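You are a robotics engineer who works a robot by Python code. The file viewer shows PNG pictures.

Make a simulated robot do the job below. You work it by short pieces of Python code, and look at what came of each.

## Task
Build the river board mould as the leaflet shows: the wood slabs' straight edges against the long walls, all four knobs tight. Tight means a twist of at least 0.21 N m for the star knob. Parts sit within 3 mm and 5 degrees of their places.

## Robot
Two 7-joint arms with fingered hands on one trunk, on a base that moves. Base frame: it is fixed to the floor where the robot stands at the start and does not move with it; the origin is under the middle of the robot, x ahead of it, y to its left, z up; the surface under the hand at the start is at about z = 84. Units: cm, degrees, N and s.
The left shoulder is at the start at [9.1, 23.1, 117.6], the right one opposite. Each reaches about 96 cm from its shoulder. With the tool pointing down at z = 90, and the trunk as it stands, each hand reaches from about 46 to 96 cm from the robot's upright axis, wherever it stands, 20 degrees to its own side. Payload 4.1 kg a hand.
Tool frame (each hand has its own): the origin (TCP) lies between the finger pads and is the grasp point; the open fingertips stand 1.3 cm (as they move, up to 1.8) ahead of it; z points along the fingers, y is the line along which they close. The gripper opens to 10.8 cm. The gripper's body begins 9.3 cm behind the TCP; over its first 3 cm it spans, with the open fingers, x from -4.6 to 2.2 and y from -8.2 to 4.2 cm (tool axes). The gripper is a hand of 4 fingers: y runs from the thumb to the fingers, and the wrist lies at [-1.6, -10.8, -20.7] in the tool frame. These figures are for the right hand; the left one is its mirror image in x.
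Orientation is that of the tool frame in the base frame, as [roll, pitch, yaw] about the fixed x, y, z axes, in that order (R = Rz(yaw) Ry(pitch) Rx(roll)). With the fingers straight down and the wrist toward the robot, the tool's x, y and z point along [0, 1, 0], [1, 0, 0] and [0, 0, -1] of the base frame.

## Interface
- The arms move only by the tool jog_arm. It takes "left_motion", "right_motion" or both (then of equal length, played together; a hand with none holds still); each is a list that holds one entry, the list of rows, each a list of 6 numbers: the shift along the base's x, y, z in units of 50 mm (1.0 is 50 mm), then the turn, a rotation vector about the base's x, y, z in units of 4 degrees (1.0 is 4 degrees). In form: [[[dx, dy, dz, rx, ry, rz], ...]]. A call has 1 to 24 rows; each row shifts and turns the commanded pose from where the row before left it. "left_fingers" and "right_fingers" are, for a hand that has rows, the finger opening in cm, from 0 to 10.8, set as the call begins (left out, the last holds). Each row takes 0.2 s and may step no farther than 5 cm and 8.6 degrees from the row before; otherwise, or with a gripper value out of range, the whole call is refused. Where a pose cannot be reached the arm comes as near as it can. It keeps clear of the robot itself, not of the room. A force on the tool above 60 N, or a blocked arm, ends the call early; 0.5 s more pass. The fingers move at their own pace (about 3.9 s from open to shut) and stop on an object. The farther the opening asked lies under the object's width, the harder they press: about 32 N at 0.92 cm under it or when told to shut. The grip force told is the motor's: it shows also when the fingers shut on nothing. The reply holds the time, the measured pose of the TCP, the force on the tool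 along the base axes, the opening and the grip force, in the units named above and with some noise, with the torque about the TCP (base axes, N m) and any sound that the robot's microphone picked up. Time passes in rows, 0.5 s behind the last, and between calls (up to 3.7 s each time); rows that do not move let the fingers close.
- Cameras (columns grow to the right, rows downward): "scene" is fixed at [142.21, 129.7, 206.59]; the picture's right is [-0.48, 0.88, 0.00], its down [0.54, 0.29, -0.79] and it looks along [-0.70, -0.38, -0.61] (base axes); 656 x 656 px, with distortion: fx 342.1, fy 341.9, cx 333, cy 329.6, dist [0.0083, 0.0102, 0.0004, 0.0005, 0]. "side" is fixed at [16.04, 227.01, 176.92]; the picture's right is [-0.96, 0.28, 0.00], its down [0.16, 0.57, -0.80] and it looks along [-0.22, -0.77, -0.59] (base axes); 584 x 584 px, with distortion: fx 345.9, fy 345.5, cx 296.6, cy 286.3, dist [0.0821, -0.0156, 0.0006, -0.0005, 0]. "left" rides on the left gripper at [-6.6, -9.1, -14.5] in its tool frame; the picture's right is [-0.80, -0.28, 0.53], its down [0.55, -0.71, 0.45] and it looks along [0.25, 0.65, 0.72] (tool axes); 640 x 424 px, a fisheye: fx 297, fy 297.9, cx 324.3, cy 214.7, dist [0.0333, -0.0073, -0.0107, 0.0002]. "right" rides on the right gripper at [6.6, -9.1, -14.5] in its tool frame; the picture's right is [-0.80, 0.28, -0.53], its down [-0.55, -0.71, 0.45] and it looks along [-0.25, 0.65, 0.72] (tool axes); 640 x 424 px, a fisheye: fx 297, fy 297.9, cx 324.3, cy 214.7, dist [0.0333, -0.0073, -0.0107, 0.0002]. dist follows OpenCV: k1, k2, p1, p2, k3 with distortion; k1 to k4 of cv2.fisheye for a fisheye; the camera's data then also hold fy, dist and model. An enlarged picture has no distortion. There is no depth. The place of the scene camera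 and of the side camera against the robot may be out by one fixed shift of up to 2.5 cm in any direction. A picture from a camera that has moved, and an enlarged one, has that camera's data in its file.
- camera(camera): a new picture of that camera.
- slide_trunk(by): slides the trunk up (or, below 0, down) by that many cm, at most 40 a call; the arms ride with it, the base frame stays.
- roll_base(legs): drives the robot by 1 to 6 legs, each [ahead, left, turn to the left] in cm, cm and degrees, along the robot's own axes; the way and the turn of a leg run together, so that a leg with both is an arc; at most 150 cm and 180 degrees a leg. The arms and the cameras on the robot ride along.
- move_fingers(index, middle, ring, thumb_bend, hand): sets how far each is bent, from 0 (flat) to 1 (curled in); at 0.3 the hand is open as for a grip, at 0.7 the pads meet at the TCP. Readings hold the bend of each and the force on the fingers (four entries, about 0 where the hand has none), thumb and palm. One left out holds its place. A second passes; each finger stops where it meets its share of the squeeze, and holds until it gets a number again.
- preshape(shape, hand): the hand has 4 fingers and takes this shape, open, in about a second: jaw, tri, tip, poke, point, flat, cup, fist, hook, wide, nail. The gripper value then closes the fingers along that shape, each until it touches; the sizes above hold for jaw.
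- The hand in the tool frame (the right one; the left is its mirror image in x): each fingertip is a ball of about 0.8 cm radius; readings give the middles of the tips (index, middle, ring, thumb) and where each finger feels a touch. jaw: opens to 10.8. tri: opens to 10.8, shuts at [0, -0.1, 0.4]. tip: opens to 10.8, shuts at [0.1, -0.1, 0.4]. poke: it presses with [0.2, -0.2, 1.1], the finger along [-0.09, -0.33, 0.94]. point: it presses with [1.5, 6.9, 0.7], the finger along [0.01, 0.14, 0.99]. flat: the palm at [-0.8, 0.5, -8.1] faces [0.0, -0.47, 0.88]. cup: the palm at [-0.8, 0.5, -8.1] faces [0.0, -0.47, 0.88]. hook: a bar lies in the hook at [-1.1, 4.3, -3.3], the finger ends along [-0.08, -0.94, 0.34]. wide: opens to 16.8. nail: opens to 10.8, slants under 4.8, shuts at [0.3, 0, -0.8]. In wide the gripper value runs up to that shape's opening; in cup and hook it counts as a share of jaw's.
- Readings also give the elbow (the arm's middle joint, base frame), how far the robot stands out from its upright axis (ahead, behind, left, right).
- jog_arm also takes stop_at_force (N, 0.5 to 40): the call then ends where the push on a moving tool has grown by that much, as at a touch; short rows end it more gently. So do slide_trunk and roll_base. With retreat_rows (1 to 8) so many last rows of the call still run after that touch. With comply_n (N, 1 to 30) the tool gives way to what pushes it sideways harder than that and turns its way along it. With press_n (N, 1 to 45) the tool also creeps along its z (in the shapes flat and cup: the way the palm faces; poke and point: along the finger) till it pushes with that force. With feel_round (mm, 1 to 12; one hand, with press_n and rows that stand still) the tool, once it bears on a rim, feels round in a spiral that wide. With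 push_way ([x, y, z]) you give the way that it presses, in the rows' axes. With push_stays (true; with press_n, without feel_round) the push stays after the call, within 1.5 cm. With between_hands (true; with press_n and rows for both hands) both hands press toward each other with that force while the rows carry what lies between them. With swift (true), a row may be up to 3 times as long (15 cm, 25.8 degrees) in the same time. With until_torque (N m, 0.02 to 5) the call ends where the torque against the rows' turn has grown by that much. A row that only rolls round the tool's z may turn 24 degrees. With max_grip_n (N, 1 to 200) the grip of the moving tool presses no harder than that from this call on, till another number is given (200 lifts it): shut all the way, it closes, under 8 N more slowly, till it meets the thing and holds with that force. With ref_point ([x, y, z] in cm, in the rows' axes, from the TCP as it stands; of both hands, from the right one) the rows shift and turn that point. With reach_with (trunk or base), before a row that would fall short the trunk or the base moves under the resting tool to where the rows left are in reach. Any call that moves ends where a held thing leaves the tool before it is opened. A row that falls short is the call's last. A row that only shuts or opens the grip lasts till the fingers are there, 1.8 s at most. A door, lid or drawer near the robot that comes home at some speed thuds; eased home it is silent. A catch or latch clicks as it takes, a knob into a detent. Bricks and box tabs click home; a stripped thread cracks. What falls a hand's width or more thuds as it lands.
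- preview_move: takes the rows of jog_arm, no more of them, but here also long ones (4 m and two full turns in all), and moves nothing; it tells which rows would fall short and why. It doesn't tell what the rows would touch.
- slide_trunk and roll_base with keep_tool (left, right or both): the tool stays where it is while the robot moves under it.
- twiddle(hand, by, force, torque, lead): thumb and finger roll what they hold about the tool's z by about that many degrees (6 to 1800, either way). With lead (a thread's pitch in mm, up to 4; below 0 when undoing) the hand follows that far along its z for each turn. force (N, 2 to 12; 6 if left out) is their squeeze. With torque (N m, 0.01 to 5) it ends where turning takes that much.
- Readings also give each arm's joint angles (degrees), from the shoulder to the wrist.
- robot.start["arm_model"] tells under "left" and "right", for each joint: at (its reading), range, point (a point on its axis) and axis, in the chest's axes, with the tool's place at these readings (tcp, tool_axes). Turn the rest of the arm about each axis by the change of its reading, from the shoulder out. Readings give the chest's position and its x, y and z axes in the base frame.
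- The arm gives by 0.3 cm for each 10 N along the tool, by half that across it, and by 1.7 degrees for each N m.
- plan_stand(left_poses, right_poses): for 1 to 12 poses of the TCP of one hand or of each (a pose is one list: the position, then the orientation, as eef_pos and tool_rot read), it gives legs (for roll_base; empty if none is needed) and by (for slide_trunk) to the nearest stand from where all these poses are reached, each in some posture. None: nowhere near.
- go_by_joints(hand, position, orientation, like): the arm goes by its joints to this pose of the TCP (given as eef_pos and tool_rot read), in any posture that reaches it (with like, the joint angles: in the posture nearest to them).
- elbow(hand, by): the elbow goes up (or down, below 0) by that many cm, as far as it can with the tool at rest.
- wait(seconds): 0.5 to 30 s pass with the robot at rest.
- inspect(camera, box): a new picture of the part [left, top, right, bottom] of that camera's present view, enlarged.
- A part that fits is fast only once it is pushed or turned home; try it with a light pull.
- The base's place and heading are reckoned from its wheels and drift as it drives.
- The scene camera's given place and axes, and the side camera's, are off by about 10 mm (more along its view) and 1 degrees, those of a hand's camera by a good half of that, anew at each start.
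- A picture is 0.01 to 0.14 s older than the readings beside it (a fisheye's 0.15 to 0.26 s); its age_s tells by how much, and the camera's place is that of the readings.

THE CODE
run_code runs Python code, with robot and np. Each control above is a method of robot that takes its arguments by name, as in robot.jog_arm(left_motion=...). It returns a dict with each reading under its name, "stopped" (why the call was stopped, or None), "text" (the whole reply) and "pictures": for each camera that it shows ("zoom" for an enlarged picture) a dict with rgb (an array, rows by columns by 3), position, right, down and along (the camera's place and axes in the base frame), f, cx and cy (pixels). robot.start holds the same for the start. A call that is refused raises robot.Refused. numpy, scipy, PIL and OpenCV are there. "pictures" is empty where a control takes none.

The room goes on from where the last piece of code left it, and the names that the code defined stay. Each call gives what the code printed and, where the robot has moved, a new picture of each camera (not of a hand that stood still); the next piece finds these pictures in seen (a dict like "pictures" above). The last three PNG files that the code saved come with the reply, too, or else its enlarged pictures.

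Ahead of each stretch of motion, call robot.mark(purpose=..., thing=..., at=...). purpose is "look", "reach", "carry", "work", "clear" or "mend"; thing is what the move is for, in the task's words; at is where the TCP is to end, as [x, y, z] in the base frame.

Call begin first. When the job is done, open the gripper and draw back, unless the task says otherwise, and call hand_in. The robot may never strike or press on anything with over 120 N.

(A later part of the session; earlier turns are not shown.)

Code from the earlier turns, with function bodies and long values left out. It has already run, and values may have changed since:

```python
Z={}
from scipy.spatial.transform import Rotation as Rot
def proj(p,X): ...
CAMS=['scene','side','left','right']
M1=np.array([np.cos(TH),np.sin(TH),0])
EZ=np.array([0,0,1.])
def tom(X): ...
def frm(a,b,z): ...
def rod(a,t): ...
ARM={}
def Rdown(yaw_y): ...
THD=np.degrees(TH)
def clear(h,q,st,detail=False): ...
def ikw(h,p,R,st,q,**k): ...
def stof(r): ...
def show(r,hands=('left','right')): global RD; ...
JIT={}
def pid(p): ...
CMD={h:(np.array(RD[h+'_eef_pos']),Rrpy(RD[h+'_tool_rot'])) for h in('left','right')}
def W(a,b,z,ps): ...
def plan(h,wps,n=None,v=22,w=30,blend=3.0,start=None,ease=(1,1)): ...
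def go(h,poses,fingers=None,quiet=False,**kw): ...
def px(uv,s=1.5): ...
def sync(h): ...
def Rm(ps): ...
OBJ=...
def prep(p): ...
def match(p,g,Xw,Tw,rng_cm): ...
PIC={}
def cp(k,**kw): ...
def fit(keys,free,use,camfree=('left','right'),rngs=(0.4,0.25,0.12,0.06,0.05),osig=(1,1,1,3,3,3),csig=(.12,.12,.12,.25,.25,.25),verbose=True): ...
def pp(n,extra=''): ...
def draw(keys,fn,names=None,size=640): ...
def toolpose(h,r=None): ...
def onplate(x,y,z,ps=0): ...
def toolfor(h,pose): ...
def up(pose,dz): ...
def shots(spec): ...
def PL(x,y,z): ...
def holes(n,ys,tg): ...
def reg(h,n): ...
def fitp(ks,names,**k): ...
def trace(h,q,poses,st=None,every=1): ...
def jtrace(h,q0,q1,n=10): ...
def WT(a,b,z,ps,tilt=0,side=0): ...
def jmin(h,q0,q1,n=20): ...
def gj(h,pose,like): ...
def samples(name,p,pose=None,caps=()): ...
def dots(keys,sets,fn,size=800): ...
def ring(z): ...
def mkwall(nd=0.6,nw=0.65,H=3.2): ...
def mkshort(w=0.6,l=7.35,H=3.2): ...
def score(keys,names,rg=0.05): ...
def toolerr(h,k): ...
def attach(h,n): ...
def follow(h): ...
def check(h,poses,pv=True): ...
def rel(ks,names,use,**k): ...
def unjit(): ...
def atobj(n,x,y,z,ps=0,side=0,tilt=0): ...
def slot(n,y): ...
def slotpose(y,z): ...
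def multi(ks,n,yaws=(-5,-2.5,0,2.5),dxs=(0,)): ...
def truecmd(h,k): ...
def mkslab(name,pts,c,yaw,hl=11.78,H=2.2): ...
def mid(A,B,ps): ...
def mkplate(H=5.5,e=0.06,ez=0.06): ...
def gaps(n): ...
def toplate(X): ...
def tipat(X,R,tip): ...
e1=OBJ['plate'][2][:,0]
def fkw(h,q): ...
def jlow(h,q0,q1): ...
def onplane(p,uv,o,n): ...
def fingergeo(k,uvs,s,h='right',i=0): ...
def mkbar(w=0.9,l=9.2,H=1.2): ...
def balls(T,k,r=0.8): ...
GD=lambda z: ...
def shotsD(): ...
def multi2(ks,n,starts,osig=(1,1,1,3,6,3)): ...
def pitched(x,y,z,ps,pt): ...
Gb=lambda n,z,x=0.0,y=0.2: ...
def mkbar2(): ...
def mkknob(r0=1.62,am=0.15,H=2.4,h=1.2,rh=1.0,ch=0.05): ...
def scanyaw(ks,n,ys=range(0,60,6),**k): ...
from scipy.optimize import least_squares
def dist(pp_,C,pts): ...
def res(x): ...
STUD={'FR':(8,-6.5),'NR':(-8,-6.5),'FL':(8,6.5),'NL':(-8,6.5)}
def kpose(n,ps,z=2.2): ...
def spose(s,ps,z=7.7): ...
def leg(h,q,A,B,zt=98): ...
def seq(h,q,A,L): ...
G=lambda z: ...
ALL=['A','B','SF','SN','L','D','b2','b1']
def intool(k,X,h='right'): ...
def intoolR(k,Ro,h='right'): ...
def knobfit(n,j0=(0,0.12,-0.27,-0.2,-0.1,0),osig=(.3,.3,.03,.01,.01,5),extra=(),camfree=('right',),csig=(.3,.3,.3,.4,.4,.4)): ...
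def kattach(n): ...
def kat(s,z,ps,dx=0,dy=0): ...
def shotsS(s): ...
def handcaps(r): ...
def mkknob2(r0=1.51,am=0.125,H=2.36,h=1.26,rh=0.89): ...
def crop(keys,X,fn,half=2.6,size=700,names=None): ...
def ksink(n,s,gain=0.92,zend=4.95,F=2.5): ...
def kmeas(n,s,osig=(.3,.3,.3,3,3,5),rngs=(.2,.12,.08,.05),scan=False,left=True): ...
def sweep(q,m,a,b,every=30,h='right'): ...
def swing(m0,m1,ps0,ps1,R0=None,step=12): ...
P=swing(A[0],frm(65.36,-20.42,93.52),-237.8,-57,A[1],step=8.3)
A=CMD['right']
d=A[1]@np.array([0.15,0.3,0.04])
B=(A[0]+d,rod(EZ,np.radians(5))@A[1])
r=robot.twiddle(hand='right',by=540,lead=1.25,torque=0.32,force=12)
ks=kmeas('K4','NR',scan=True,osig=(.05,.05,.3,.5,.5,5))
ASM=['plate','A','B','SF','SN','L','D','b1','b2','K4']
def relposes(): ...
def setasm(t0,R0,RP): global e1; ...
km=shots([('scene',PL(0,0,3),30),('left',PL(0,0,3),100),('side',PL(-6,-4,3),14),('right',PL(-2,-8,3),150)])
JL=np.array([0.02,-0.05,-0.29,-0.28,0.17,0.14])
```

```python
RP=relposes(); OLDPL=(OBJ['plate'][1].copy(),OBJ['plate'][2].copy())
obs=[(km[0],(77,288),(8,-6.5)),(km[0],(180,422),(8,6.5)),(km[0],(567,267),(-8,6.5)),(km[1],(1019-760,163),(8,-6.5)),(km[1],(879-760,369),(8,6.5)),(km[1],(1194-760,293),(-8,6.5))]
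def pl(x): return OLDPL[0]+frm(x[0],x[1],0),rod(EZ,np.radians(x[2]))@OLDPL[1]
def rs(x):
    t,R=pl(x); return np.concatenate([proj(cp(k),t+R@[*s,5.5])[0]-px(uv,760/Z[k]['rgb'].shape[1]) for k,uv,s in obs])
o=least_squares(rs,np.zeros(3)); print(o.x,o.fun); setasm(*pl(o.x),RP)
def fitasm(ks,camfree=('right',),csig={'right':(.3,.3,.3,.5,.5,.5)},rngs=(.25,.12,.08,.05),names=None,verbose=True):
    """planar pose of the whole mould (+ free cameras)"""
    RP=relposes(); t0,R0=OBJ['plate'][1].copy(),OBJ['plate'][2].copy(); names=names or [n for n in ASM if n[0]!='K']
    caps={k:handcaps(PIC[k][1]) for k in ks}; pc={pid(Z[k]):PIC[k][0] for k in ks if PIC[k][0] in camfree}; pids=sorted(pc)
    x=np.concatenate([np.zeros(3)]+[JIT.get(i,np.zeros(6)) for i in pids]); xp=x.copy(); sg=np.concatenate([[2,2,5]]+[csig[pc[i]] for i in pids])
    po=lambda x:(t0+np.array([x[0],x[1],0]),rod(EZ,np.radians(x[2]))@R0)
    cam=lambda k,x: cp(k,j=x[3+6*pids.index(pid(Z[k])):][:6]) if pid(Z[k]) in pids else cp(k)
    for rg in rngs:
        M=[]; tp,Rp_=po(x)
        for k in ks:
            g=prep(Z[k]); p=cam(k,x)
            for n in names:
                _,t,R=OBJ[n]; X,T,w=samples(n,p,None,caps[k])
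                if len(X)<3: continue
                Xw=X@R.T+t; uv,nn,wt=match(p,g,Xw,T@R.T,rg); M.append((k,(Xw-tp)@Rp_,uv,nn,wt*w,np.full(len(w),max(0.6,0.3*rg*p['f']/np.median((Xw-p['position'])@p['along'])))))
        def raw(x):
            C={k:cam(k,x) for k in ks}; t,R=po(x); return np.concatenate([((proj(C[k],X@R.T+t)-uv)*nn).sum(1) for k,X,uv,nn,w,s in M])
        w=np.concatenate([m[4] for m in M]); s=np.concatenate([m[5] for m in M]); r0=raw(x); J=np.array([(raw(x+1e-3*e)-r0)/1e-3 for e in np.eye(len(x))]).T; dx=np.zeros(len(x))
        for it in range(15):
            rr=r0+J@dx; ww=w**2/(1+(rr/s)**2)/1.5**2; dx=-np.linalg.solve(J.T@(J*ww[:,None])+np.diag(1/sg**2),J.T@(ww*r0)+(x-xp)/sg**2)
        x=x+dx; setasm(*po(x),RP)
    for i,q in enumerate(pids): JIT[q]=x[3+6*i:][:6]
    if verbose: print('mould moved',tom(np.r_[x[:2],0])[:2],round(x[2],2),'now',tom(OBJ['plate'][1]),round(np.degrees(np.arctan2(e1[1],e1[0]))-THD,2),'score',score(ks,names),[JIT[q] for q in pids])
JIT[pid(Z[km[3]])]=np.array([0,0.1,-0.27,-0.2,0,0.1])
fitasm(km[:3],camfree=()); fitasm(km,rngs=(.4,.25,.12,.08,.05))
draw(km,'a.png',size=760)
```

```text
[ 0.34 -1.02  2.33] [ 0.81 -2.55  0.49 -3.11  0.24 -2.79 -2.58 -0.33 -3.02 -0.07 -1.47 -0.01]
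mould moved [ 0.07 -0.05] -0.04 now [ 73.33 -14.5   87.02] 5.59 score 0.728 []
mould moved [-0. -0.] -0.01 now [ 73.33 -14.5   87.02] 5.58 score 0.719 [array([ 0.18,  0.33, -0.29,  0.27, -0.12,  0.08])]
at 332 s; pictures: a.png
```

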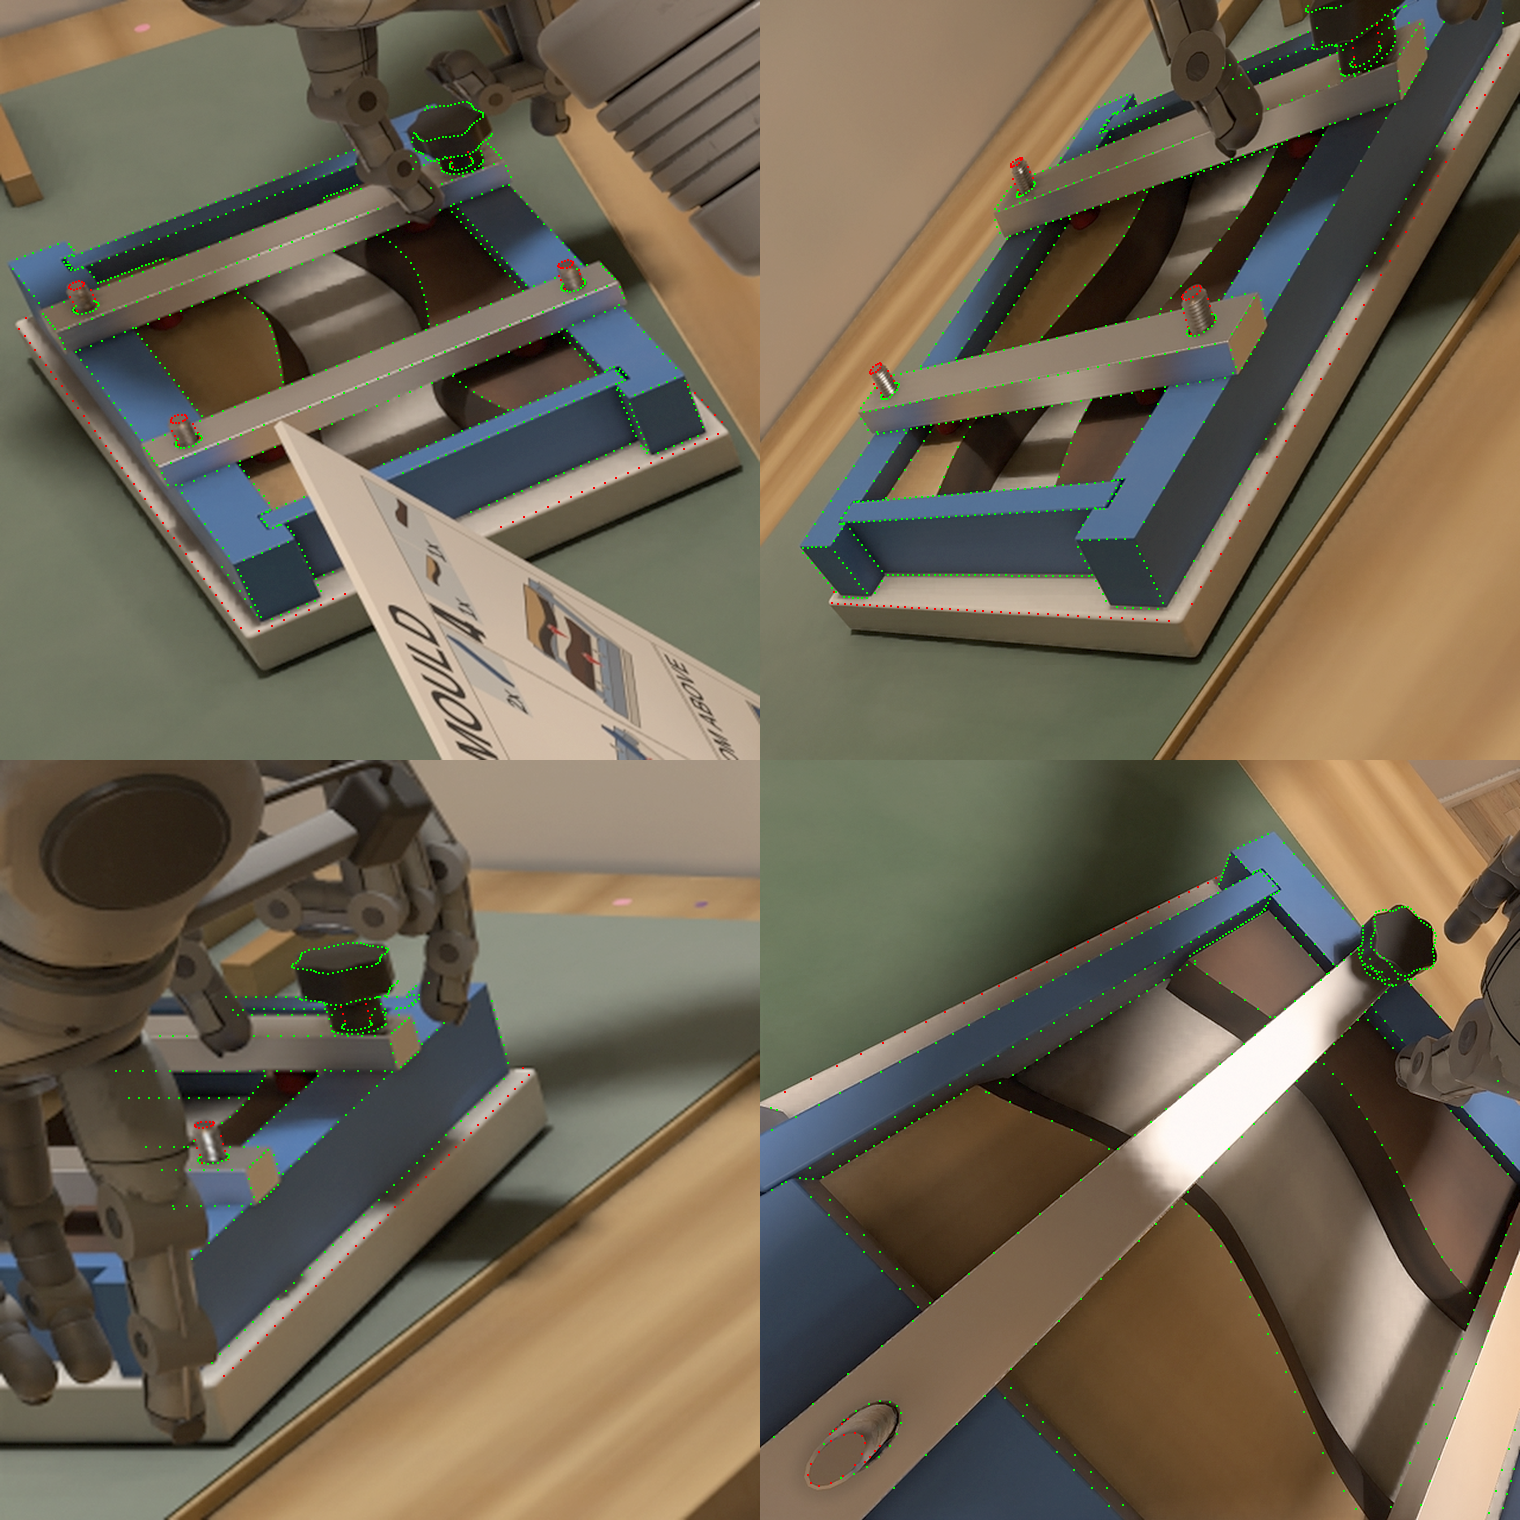

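```python
OBJ['K4'][1]=PL(-8,-6.5,4.35); OBJ['K4'][2]=Rm(0)
def kmeas(n,s,osig=(.3,.3,.3,3,3,5),rngs=(.2,.12,.08,.05),scan=False,j0=(0,0.15,-0.27,-0.1,0,0.1),asm=True):
    unjit(); X=OBJ[n][1]
    ks=shots([('right',X+EZ,55),('scene',X,6),('side',X,6),('right',PL(STUD[s][0]*0.3,STUD[s][1]*0.3,3),140),('scene',PL(0,0,3),26),('left',X+EZ*0.5,28),('left',PL(0,3,3),85)])
    JIT[pid(Z[ks[0]])]=np.array(j0,float); JIT[pid(Z[ks[-1]])]=JL.copy()
    if asm: fitasm([ks[3],ks[4],ks[-1]],rngs=(.4,.25,.12,.06))
    fit(ks,['b1'],['plate']+ALL[:-1],camfree=CAMS,osig=(.001,)*6,csig=(.3,.3,.3,.5,.5,.5),rngs=(.15,.08,.05),verbose=False)
    kk=ks[:3]+ks[5:6]
    if scan: scanyaw(kk,n,ys=range(0,60,10),osig=osig,rngs=rngs)
    rel(ks,[n],ALL,osig=osig,csig=(.3,.3,.3,.5,.5,.5),rngs=rngs,verbose=False); pp(n,str(score(ks,[n])))
    print('head in tool',intool(ks[0],OBJ[n][1]+OBJ[n][2][:,2]*1.8),'axis',np.degrees(intoolR(ks[0],OBJ[n][2])[:2,2]))
    crop(kk,OBJ[n][1]+EZ*0.6,'a.png',size=400,half=3)
    return ks
ks=kmeas('K4','NR',scan=True,osig=(.1,.1,.3,1,1,5),j0=(0.18,0.33,-0.29,0.27,-0.12,0.08))
crop([ks[0],ks[2]],OBJ['K4'][1]+EZ*0.6,'b.png',size=700,half=2.6,names=[])
```

```text
mould moved [-0.01  0.  ] -0.04 now [ 73.32 -14.5   87.02] 5.55 score 0.739 [array([ 0.17,  0.34, -0.31,  0.33, -0.04,  0.09])]
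K4 mat [ 65.96 -21.74  91.4 ] [-0.47  0.13 53.97] | on plate [-8.02 -6.49  4.39] [-0.51  0.15 48.43] [0.874, 0.874, 1.234, 1.083, 0.866, 0.869]
K4 mat [ 65.97 -21.75  91.39] [-0.74 -0.04 54.18] | on plate [-8.02 -6.5   4.38] [-0.79 -0.01 48.63] 0.811
head in tool [ 2.6   0.77 -0.05] axis [-0.52  1.06]
at 332 s; pictures: a.png, b.png
```

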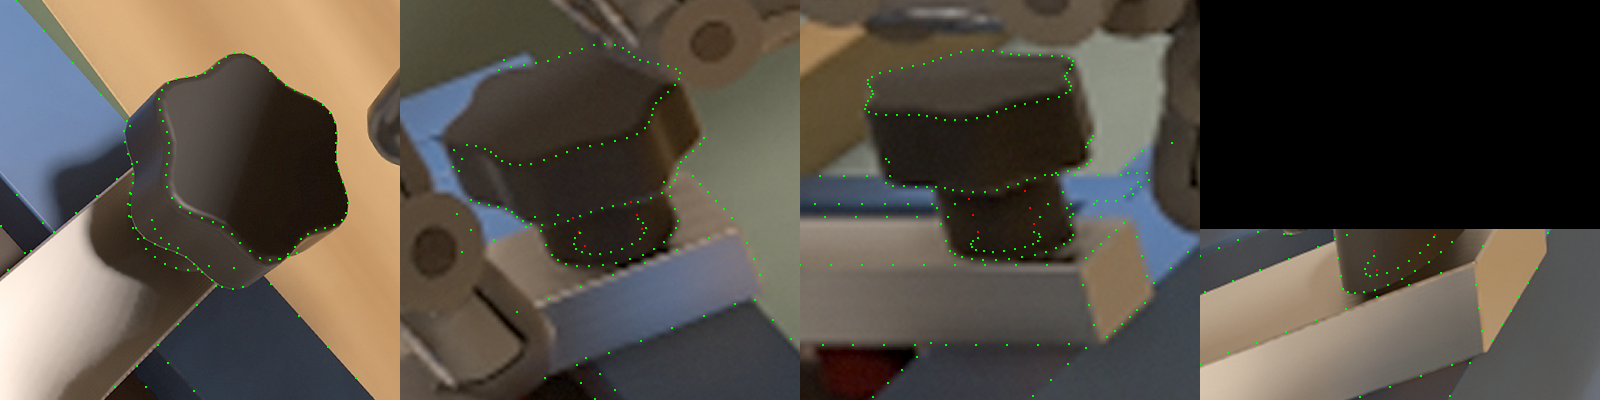

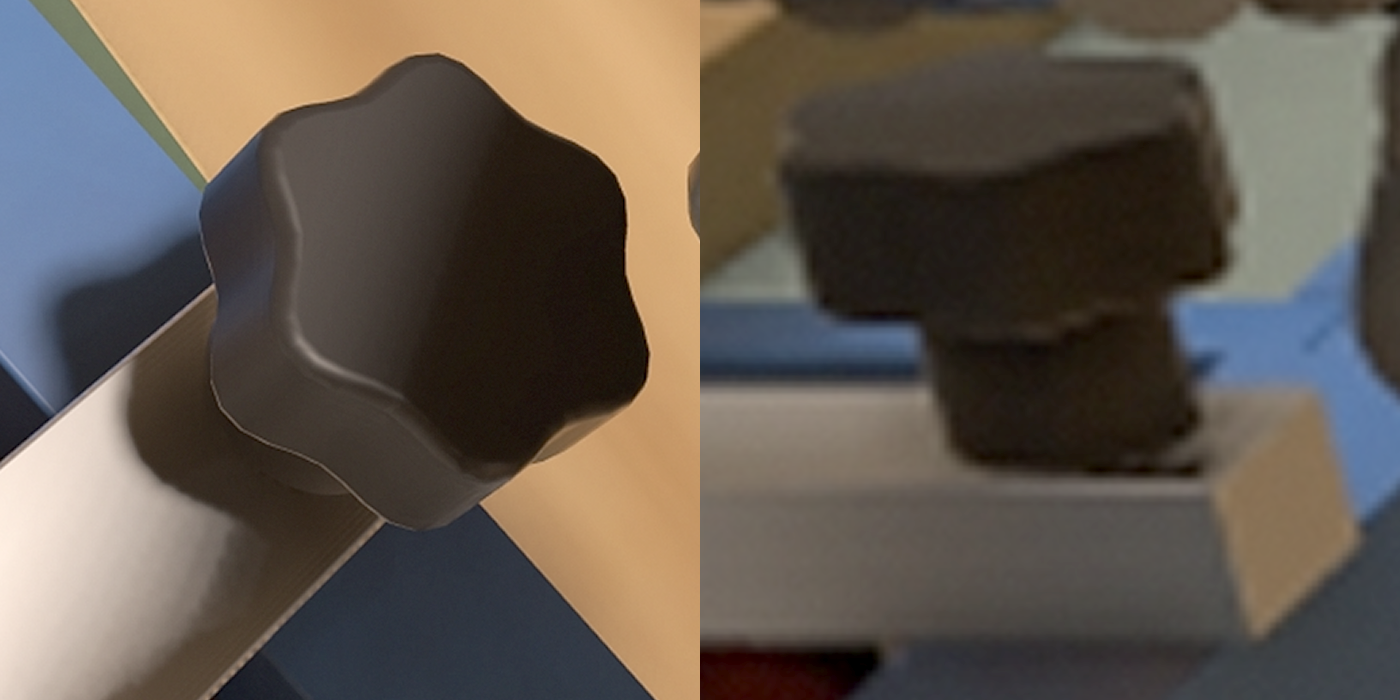

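```python
def headpose(n,ps,dz=0):
    R=Rdown(ps+THD); return (OBJ[n][1]+EZ*(1.8+0.37+dz)-R@np.array([-0.05,0,0]),R)
A=CMD['right']; G=headpose('K4',-61)
robot.mark(purpose='mend',thing='star knob',at=G[0].round(1).tolist())
r=go('right',plan('right',[up(A,3.2)],v=12))
r=robot.preshape(shape='tri',hand='right'); show(r,('right',))
P=plan('right',[headpose('K4',-70,2.6),G],v=6,w=40,blend=0.5)
if check('right',P):
    r=go('right',P,fingers=4.8)
    ks=kmeas('K4','NR',osig=(.1,.1,.3,1,1,5))
```

```text
t 333.7 stopped None
  * right joints allow a turn about the tool's z of : [150.0, -230.0]
  right mat [ 65.35 -19.23  96.28] psi -156.10 zdir [-0.68 -0.19] F [-0.33 -0.25 -0.1 ] T [-0.01  0.01 -0.02] open 5.26 grip 0.1 [0.0, 0.0, 0.0, 0.1, 0.0, 0.0]
    tips [[-0.02, 3.54, 0.46], [-0.83, -0.43, -5.08], [-2.67, -0.78, -5.97], [-0.25, -3.57, 0.35]] q [59.3, 59.1, -79.0, 88.0, -86.9, 102.9, 19.3] {'right': 15.6, 'back': 25.0, 'leaf': 31.7, 'head': 28.5, 'chest': 18.6, 'table': 18.0}
    cmd [ 65.42 -19.33  96.19]
t 334.6 stopped None
  right mat [ 65.35 -19.22  96.25] psi -156.10 zdir [-0.68 -0.19] F [-0.2 -0.3 -0.2] T [0.   0.04 0.03] open 10.24 grip 0.1 [0.0, 0.0, 0.0, 0.0, 0.1, 0.0]
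    tips [[0.83, 6.04, 0.39], [-0.95, 5.61, 0.39], [-2.67, -0.78, -5.97], [-0.7, -6.11, 0.16]] q [59.3, 59.0, -79.0, 87.9, -86.9, 102.9, 19.3] {'right': 15.6, 'back': 25.0, 'leaf': 31.6, 'head': 28.5, 'chest': 18.6, 'table': 17.9}
n 16 max step 1.11 cm 8.04 deg sim q [  67.   66.  -96.  117. -135.   87.  -40.] clear 13.3 margin 11 err 0.02 dq 5
t 338.2 stopped None
  * right joints allow a turn about the tool's z of : [250.0, -140.0]
  right mat [ 65.79 -21.79  93.56] psi -61.00 zdir [0.17 0.32] F [-0.51 -0.32  0.7 ] T [-0.    0.01  0.02] open 4.65 grip 0.1 [0.1, 0.0, 0.1, 0.1, 0.1, 0.1]
    tips [[0.94, 3.09, 0.57], [-0.99, 3.11, 0.28], [-2.66, -0.82, -5.98], [-0.31, -3.23, 0.35]] q [70.2, 66.1, -100.5, 117.9, -134.4, 85.9, -37.2] {'right': 13.9, 'back': 38.7, 'leaf': 32.5, 'head': 27.6, 'chest': 19.4, 'table': 15.5}
    cmd [ 66.01 -21.72  93.56]
mould moved [-0.02  0.01] 0.01 now [ 73.3  -14.49  87.02] 5.56 score 0.695 [array([-0.02,  0.09, -0.25, -0.06,  0.15, -0.23])]
K4 mat [ 65.96 -21.77  91.36] [ 0.81 -0.06 53.38] | on plate [-8.01 -6.53  4.35] [ 0.77 -0.03 47.82] 0.726
head in tool [0.2  0.32 0.56] axis [0.3  0.53]
at 338 s; pictures: scene, right, side, a.png
```

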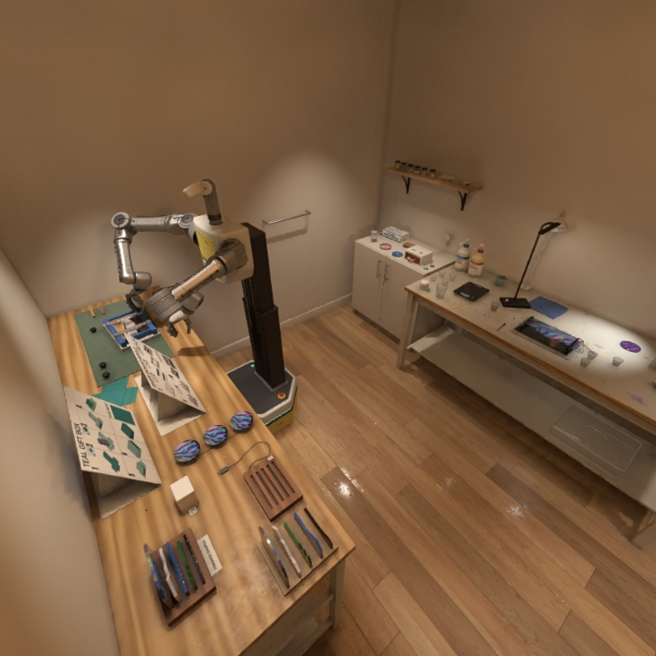

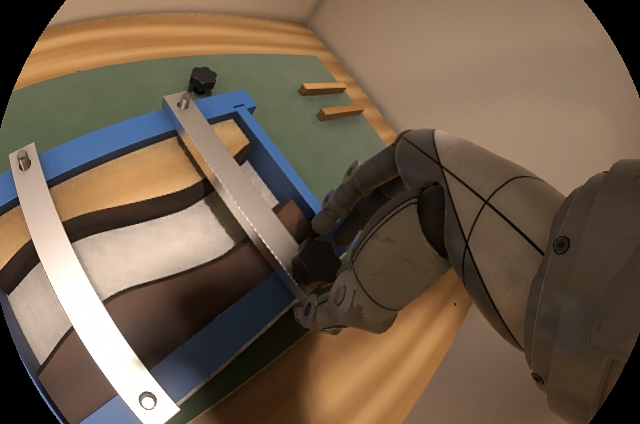

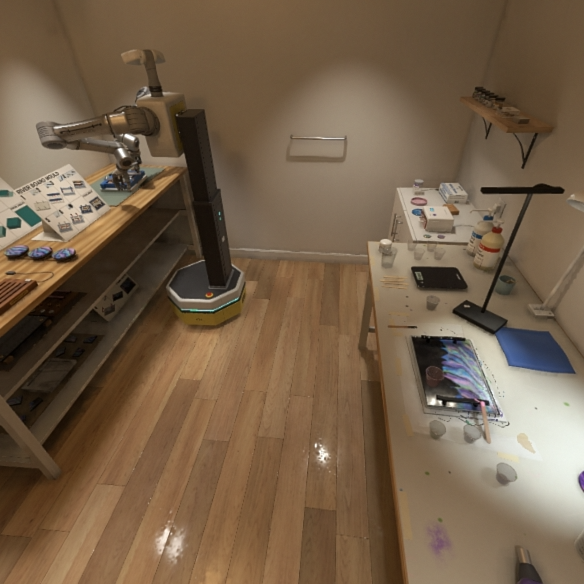

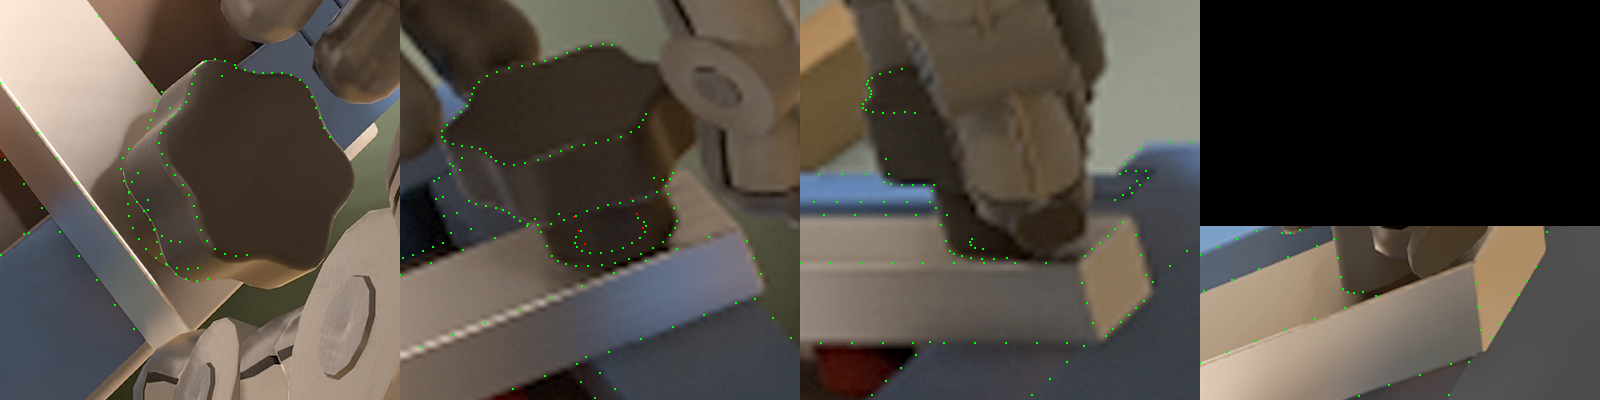

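```python
A=CMD['right']; B=(A[0]+A[1]@np.array([0.18,0.03,0.1]),A[1])
r=go('right',plan('right',[B],n=3)+[B]*6,fingers=0,max_grip_n=30)
```

```text
t 341.5 stopped None
  * left_mean force : [-0.11, 0.05, 0.02]
  * right_mean force : [-7.06, -0.17, 1.55]
  * right_touch : [[0.88, 1.52, 0.46], [-0.5, 1.43, 0.41], None, [0.1, -1.52, 0.28]]
  * right joints allow a turn about the tool's z of : [250.0, -150.0]
  right mat [ 65.8  -21.84  93.62] psi -61.10 zdir [0.13 0.18] F [-7.2  -3.77  1.2 ] T [-0.06 -0.03  0.  ] open 1.85 grip 29.5 [16.1, 13.1, 0.0, 0.0, 29.0, 0.0]
    tips [[1.11, 1.94, 0.42], [-0.87, 1.75, 0.44], [-2.79, -0.5, -7.15], [-0.11, -1.89, 0.28]] q [70.2, 65.8, -100.4, 117.5, -134.0, 86.0, -37.4] {'right': 13.8, 'back': 38.6, 'leaf': 32.5, 'head': 27.6, 'chest': 19.3, 'table': 15.4}
    cmd [ 66.18 -21.66  93.46]
at 342 s; pictures: scene, right, side
```

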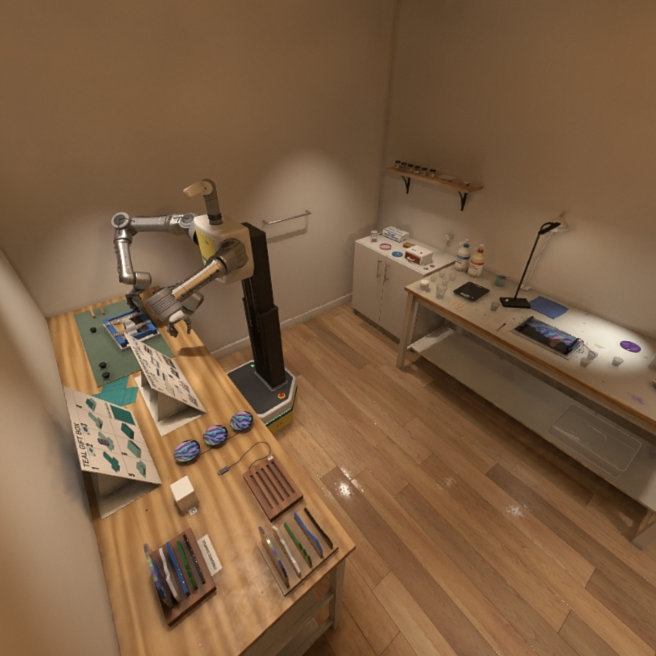

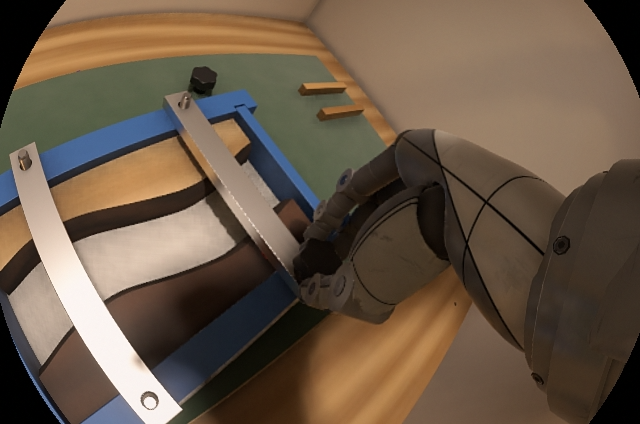

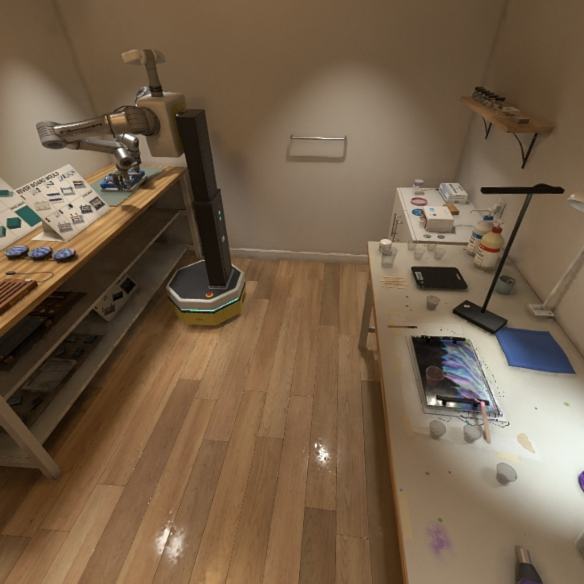

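```python
def twist(deg,step=2.0,shift=np.zeros(3),c=(0,0,0),tq=0.28,F=14,lead=0.125,**kw):
    A=CMD['right']; n=int(np.ceil(deg/step)); C=A[0]+A[1]@np.array(c,float); P=[]
    for i in range(1,n+1):
        Rz=rod(EZ,-np.radians(deg*i/n)); P.append((C+Rz@(A[0]-C)+shift*min(1,i/2)-EZ*lead*deg*i/n/360,Rz@A[1]))
    if F: kw['stop_at_force']=F
    return go('right',P,until_torque=tq,**kw)
robot.mark(purpose='work',thing='star knob',at=CMD['right'][0].round(1).tolist())
r=twist(24,1.5,shift=-M1*0.12)
ks=kmeas('K4','NR',osig=(.1,.1,.3,1,1,8))
```

```text
t 343.0 stopped stopped in row 5 (right hand): the torque grew by the amount asked; the commanded pose is now the measured one
  * right_touch : [[0.75, 1.47, 0.5], [-0.61, 1.43, 0.39], None, [-0.05, -1.55, 0.28]]
  * right joints allow a turn about the tool's z of : [240.0, -150.0]
  * stopped in row 5 (right hand) : the torque grew by the amount asked; the commanded pose is now the measured one
  right mat [ 65.84 -21.82  93.63] psi -65.70 zdir [-0.04  0.09] F [-1.21  0.04 -0.3 ] T [-0.01  0.03  0.28] open 1.84 grip 30.1 [18.1, 12.3, 0.1, 0.0, 29.8, 0.0]
    tips [[1.06, 1.95, 0.57], [-0.87, 1.75, 0.44], [-2.79, -0.5, -7.15], [-0.05, -2.02, 0.27]] q [69.8, 65.1, -99.3, 116.2, -131.6, 87.9, -34.8] {'right': 14.2, 'back': 37.8, 'leaf': 32.3, 'head': 27.5, 'chest': 19.3, 'table': 15.5}
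    cmd [ 65.84 -21.82  93.63]
mould moved [0.08 0.01] -0.12 now [ 73.38 -14.48  87.02] 5.44 score 0.708 [array([-0.29,  0.11, -0.33, -0.35,  0.32,  0.17])]
K4 mat [ 66.02 -21.75  91.35] [ 0.84 -0.18 52.67] | on plate [-8.01 -6.53  4.34] [ 0.8  -0.15 47.22] 0.68
head in tool [0.09 0.46 0.54] axis [-0.01  0.62]
at 343 s; pictures: scene, right, side, a.png
```

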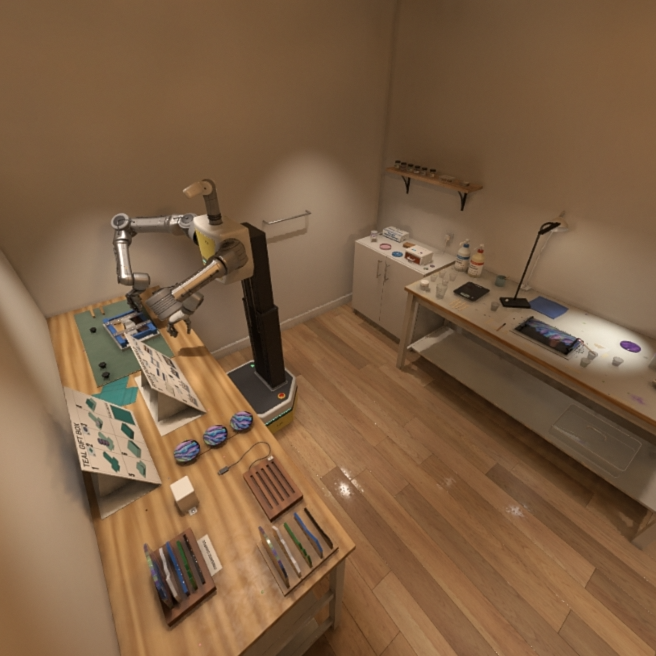

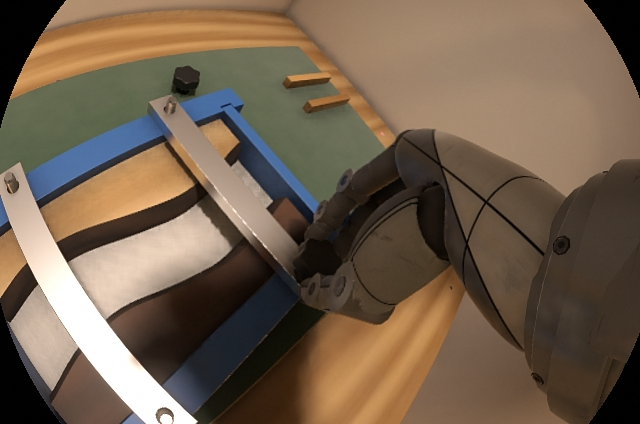

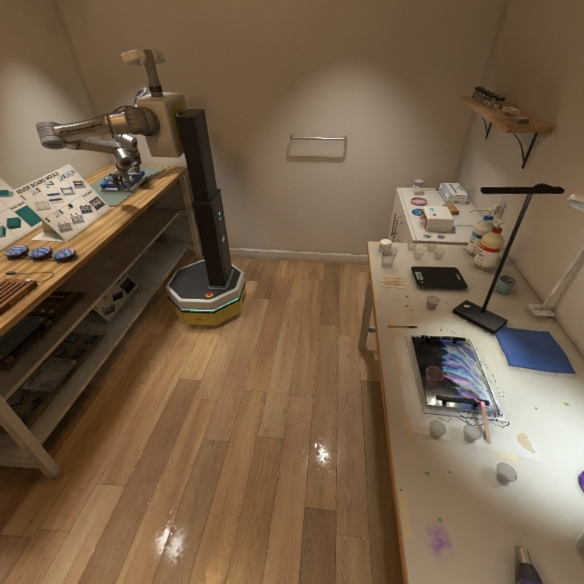

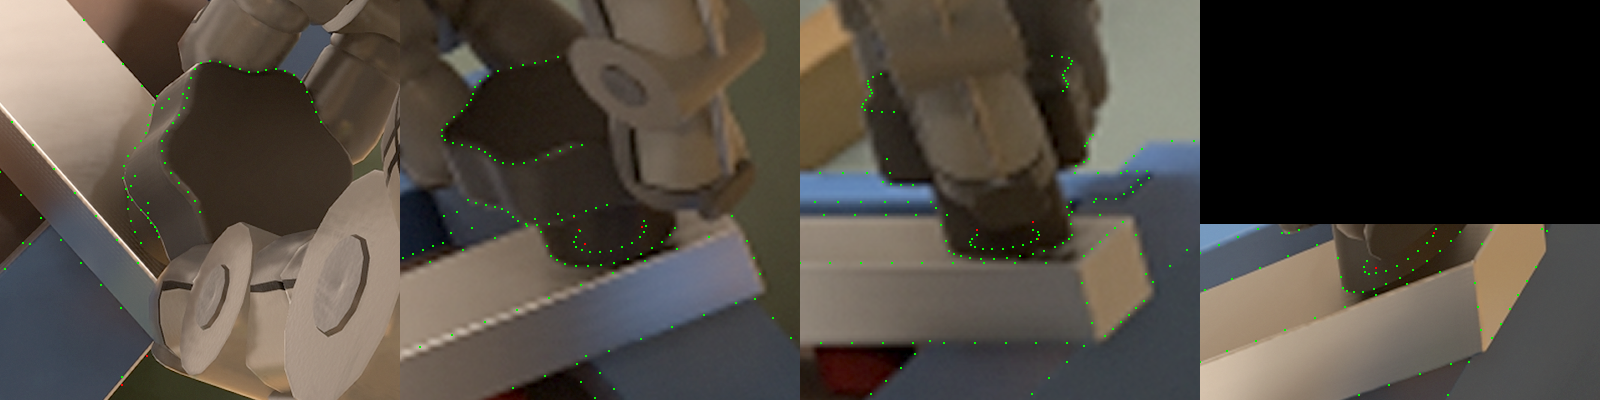

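```python
st=stof(RD); q0=np.array(RD['right_joint angles'])
def sweep2(q,m,a,b,h='right'):
    out=[]
    for ps in np.linspace(a,b,int(abs(a-b)/5)+1):
        q,e=ikw(h,*W(m[0],m[1],m[2],ps),st,q,mg=0); rg=ARM[h]['rg']; out.append((ps,q.copy(),e,clear(h,q,st,True),np.minimum(q-rg[:,0],rg[:,1]-q).min()))
    print('  %d->%d'%(a,b),'err %.2f'%max(o[2] for o in out),'margin %.0f'%min(o[4] for o in out),'dq/5deg %.1f'%np.abs(np.diff([o[1] for o in out],axis=0)).max(),{k:round(float(min(o[3][k] for o in out)),1) for k in out[0][3]},q.round(0))
    return q
q=q0; A=CMD['right']
for kn,pk,s,p0 in (('K3',-40,'FR',-15),('K2',18,'NL',-25),('K1',36,'FL',-15)):
    B=kpose(kn,pk); q,t=leg('right',q,A,B); print(kn,t); A=B
    B=spose(s,p0,7); q,t=leg('right',q,A,B); print(s,t); m=tom(B[0])
    for i in range(2): q=sweep2(q,m,p0,p0-240); q=sweep2(q,m,p0-240,p0)
    q=sweep2(q,m,p0,p0-140); A=spose(s,p0-140,7)
```

```text
K3 cl 8.6 mg 27 e 0.02 dq 10 q [  67.   53.  -98.   64. -128.   48.  -85.]
FR cl 8.8 mg 27 e 0.01 dq 6 q [  73.   66.  -99.   95. -137.   47.  -89.]
  -15->-255 err 0.00 margin 6 dq/5deg 4.9 {'right': 14.5, 'back': 10.1, 'leaf': 27.5, 'head': 24.8, 'chest': 14.0, 'table': 15.4} [ 47.  49. -50.  46. -71.  84.  71.]
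  -255->-15 err 0.00 margin 6 dq/5deg 4.9 {'right': 14.4, 'back': 10.1, 'leaf': 27.5, 'head': 24.9, 'chest': 14.0, 'table': 15.4} [  73.   66.  -99.   95. -137.   48.  -90.]
  -15->-255 err 0.00 margin 6 dq/5deg 4.9 {'right': 14.4, 'back': 10.1, 'leaf': 27.5, 'head': 24.9, 'chest': 14.0, 'table': 15.4} [ 47.  49. -49.  46. -71.  85.  71.]
  -255->-15 err 0.00 margin 6 dq/5deg 4.9 {'right': 14.3, 'back': 10.1, 'leaf': 27.5, 'head': 24.9, 'chest': 14.0, 'table': 15.4} [  73.   66.  -98.   95. -137.   48.  -90.]
  -15->-155 err 0.00 margin 7 dq/5deg 4.2 {'right': 14.3, 'back': 11.0, 'leaf': 27.5, 'head': 24.9, 'chest': 14.4, 'table': 15.7} [ 66.  38. -76.  38. -98. 108. -11.]
K2 cl 8.6 mg 4 e 0.02 dq 9 q [  71.   28.  -93.   56. -119.   31. -132.]
NL cl 8.8 mg 16 e 0.02 dq 14 q [  68.   56.  -95.  127. -148.   87.  -57.]
  -25->-265 err 0.02 margin 0 dq/5deg 4.7 {'right': 12.1, 'back': 24.4, 'leaf': 18.5, 'head': 26.8, 'chest': 14.2, 'table': 13.9} [ 23.  55. -36.  98. -88.  69. 112.]
  -265->-25 err 0.00 margin 0 dq/5deg 4.7 {'right': 12.1, 'back': 24.4, 'leaf': 18.5, 'head': 26.3, 'chest': 14.2, 'table': 13.9} [  70.   56.  -98.  126. -147.   86.  -54.]
  -25->-265 err 0.02 margin 0 dq/5deg 4.7 {'right': 12.1, 'back': 24.4, 'leaf': 18.5, 'head': 26.3, 'chest': 14.2, 'table': 13.9} [ 23.  55. -36.  98. -88.  69. 112.]
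  -265->-25 err 0.00 margin 0 dq/5deg 4.7 {'right': 12.1, 'back': 24.4, 'leaf': 18.5, 'head': 26.3, 'chest': 14.2, 'table': 13.9} [  70.   56.  -98.  126. -147.   86.  -54.]
  -25->-165 err 0.02 margin 0 dq/5deg 3.5 {'right': 18.8, 'back': 24.6, 'leaf': 18.5, 'head': 26.3, 'chest': 14.2, 'table': 15.7} [ 49.  44. -60.  84. -94. 111.  35.]
K1 cl 4.9 mg 0 e 0.02 dq 19 q [  47.    7.  -21.   46. -147.   51.  165.]
FL cl 4.9 mg 0 e 1.38 dq 9 q [  36.    5.   -1.   82. -164.   79.  172.]
  -15->-255 err 80.26 margin 0 dq/5deg 117.7 {'right': 2.9, 'back': 11.5, 'leaf': 10.0, 'head': 4.5, 'chest': -4.2, 'table': -2.3} [105.  -2. 147.  87. -78. -80. 172.]
  -255->-15 err 90.16 margin 0 dq/5deg 54.0 {'right': -4.9, 'back': 11.5, 'leaf': 10.0, 'head': 5.7, 'chest': 2.9, 'table': 15.7} [106. -23. 147.  97. -44. -34. -69.]
  -15->-255 err 87.77 margin 0 dq/5deg 66.4 {'right': -4.3, 'back': 11.5, 'leaf': 10.0, 'head': 5.7, 'chest': 2.9, 'table': 15.7} [ 123.   17.  137.   97. -111.  -43.  172.]
  -255->-15 err 35.79 margin 0 dq/5deg 71.2 {'right': -22.7, 'back': 11.5, 'leaf': 10.0, 'head': 5.5, 'chest': 2.9, 'table': 15.7} [106. -23. 147.  97. -44. -34. -69.]
  -15->-155 err 26.78 margin 0 dq/5deg 45.3 {'right': 39.0, 'back': 13.2, 'leaf': 10.0, 'head': 5.7, 'chest': 2.9, 'table': 15.7} [  91.  -12.  147.   44. -136.  -89.  153.]
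at 343 s; pictures: none, as the robot has not moved
```

```python
_hc2=handcaps
def handcaps(r):
    if r.get('right_shape')!='tri': return _hc2(r)
    c=_hc2({**r,'right_shape':'tip'}); p,R=toolpose('right',r); tm=np.array(r['right_fingertips'][1])
    return c+[(p+R@a,p+R@b,rr) for a,b,rr in [(tm+[0,.15,0],tm+[0,1.2,-0.9],0.62),(tm+[0,1.2,-0.9],np.array([-1.3,4.6,-3.2]),0.9)]]
A=CMD['right']; unjit()
robot.mark(purpose='clear',thing='star knob',at=up(A,4)[0].round(1).tolist())
r=go('right',[A],fingers=4.7)
def kpick(n,ps,dz=0):
    R=Rdown(ps+THD); return (np.r_[OBJ[n][1][:2],84.69+2.17+dz]-R@np.array([0.05,0.05,0]),R)
robot.mark(purpose='reach',thing='second star knob',at=kpick('K3',-61)[0].round(1).tolist())
P=plan('right',[up(A,4.5),kpick('K3',-61,10.5),kpick('K3',-61,3)],v=18,blend=1.6)
if RD['right_opening']>4 and check('right',P):
    r=go('right',P)
    ks=knobfit('K3',extra=[('right',PL(8,-10,3),90)],osig=(.1,.1,.02,.01,.01,2))
    draw(ks,'a.png',size=640)
```

```text
t 344.5 stopped None
  * left_mean force : [-0.04, -0.19, 0.43]
  * right_mean force : [-0.59, 0.02, 0.34]
  * right joints allow a turn about the tool's z of : [240.0, -150.0]
  right mat [ 65.85 -21.87  93.55] psi -66.40 zdir [0.01 0.22] F [0.31 0.56 0.4 ] T [-0.02  0.    0.01] open 4.75 grip 0.0 [0.0, 0.1, 0.0, 0.1, 0.0, 0.1]
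    tips [[0.96, 3.09, 0.42], [-0.96, 3.05, 0.41], [-2.72, -0.71, -6.08], [-0.33, -3.2, 0.29]] q [69.7, 65.0, -99.2, 115.9, -131.3, 88.1, -34.5] {'right': 14.2, 'back': 37.7, 'leaf': 32.3, 'head': 27.5, 'chest': 19.2, 'table': 15.4}
    cmd [ 65.84 -21.82  93.63]
n 14 max step 3.37 cm 0.65 deg sim q [  69.   50.  -95.   62. -123.   64.  -73.] clear 11.6 margin 26 err 0.02 dq 8
t 347.5 stopped None
  * right joints allow a turn about the tool's z of : [50.0, -60.0]
  right mat [ 89.64 -26.68  89.62] psi -61.50 zdir [-0.22 -0.23] F [-0.19 -0.84 -0.3 ] T [-0.01  0.02  0.  ] open 4.82 grip 0.1 [0.0, 0.0, 0.0, 0.0, 0.0, 0.0]
    tips [[0.96, 3.09, 0.42], [-0.96, 3.05, 0.41], [-2.75, -0.84, -5.93], [-0.33, -3.2, 0.29]] q [68.9, 50.4, -93.4, 62.5, -124.0, 65.7, -72.6] {'right': 21.3, 'back': 15.3, 'leaf': 35.8, 'head': 26.0, 'chest': 16.8, 'table': 11.8}
    cmd [ 89.59 -26.76  89.86]
ri507/K3 128 1.31; ri507/plate 2 1.68; sc508/K3 84 1.27; sc508/plate 58 0.96; sc508/B 49 1.96; sc508/SF 31 0.99; sc508/L 20 0.37; sc508/b2 20 0.32; sc508/b1 51 1.11; ri509/K3 37 0.78; ri509/plate 30 0.25; ri509/B 49 0.75; ri509/SF 67 0.94; ri509/L 20 1.21; ri509/b1 50 1.23; 
K3 mat [ 89.92 -27.02  84.73] [-0.   -0.   29.21] | on plate [ 15.29 -14.05  -2.27] [-0.05  0.   23.77] sd [0.02 0.02 0.02 0.01 0.01 0.4 ]
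cam [-0.08  0.08 -0.24 -0.08 -0.03 -0.26]
head in tool [0.05 0.69 3.17] axis [-0.47 -0.05]
at 348 s; pictures: scene, right, side, a.png
```

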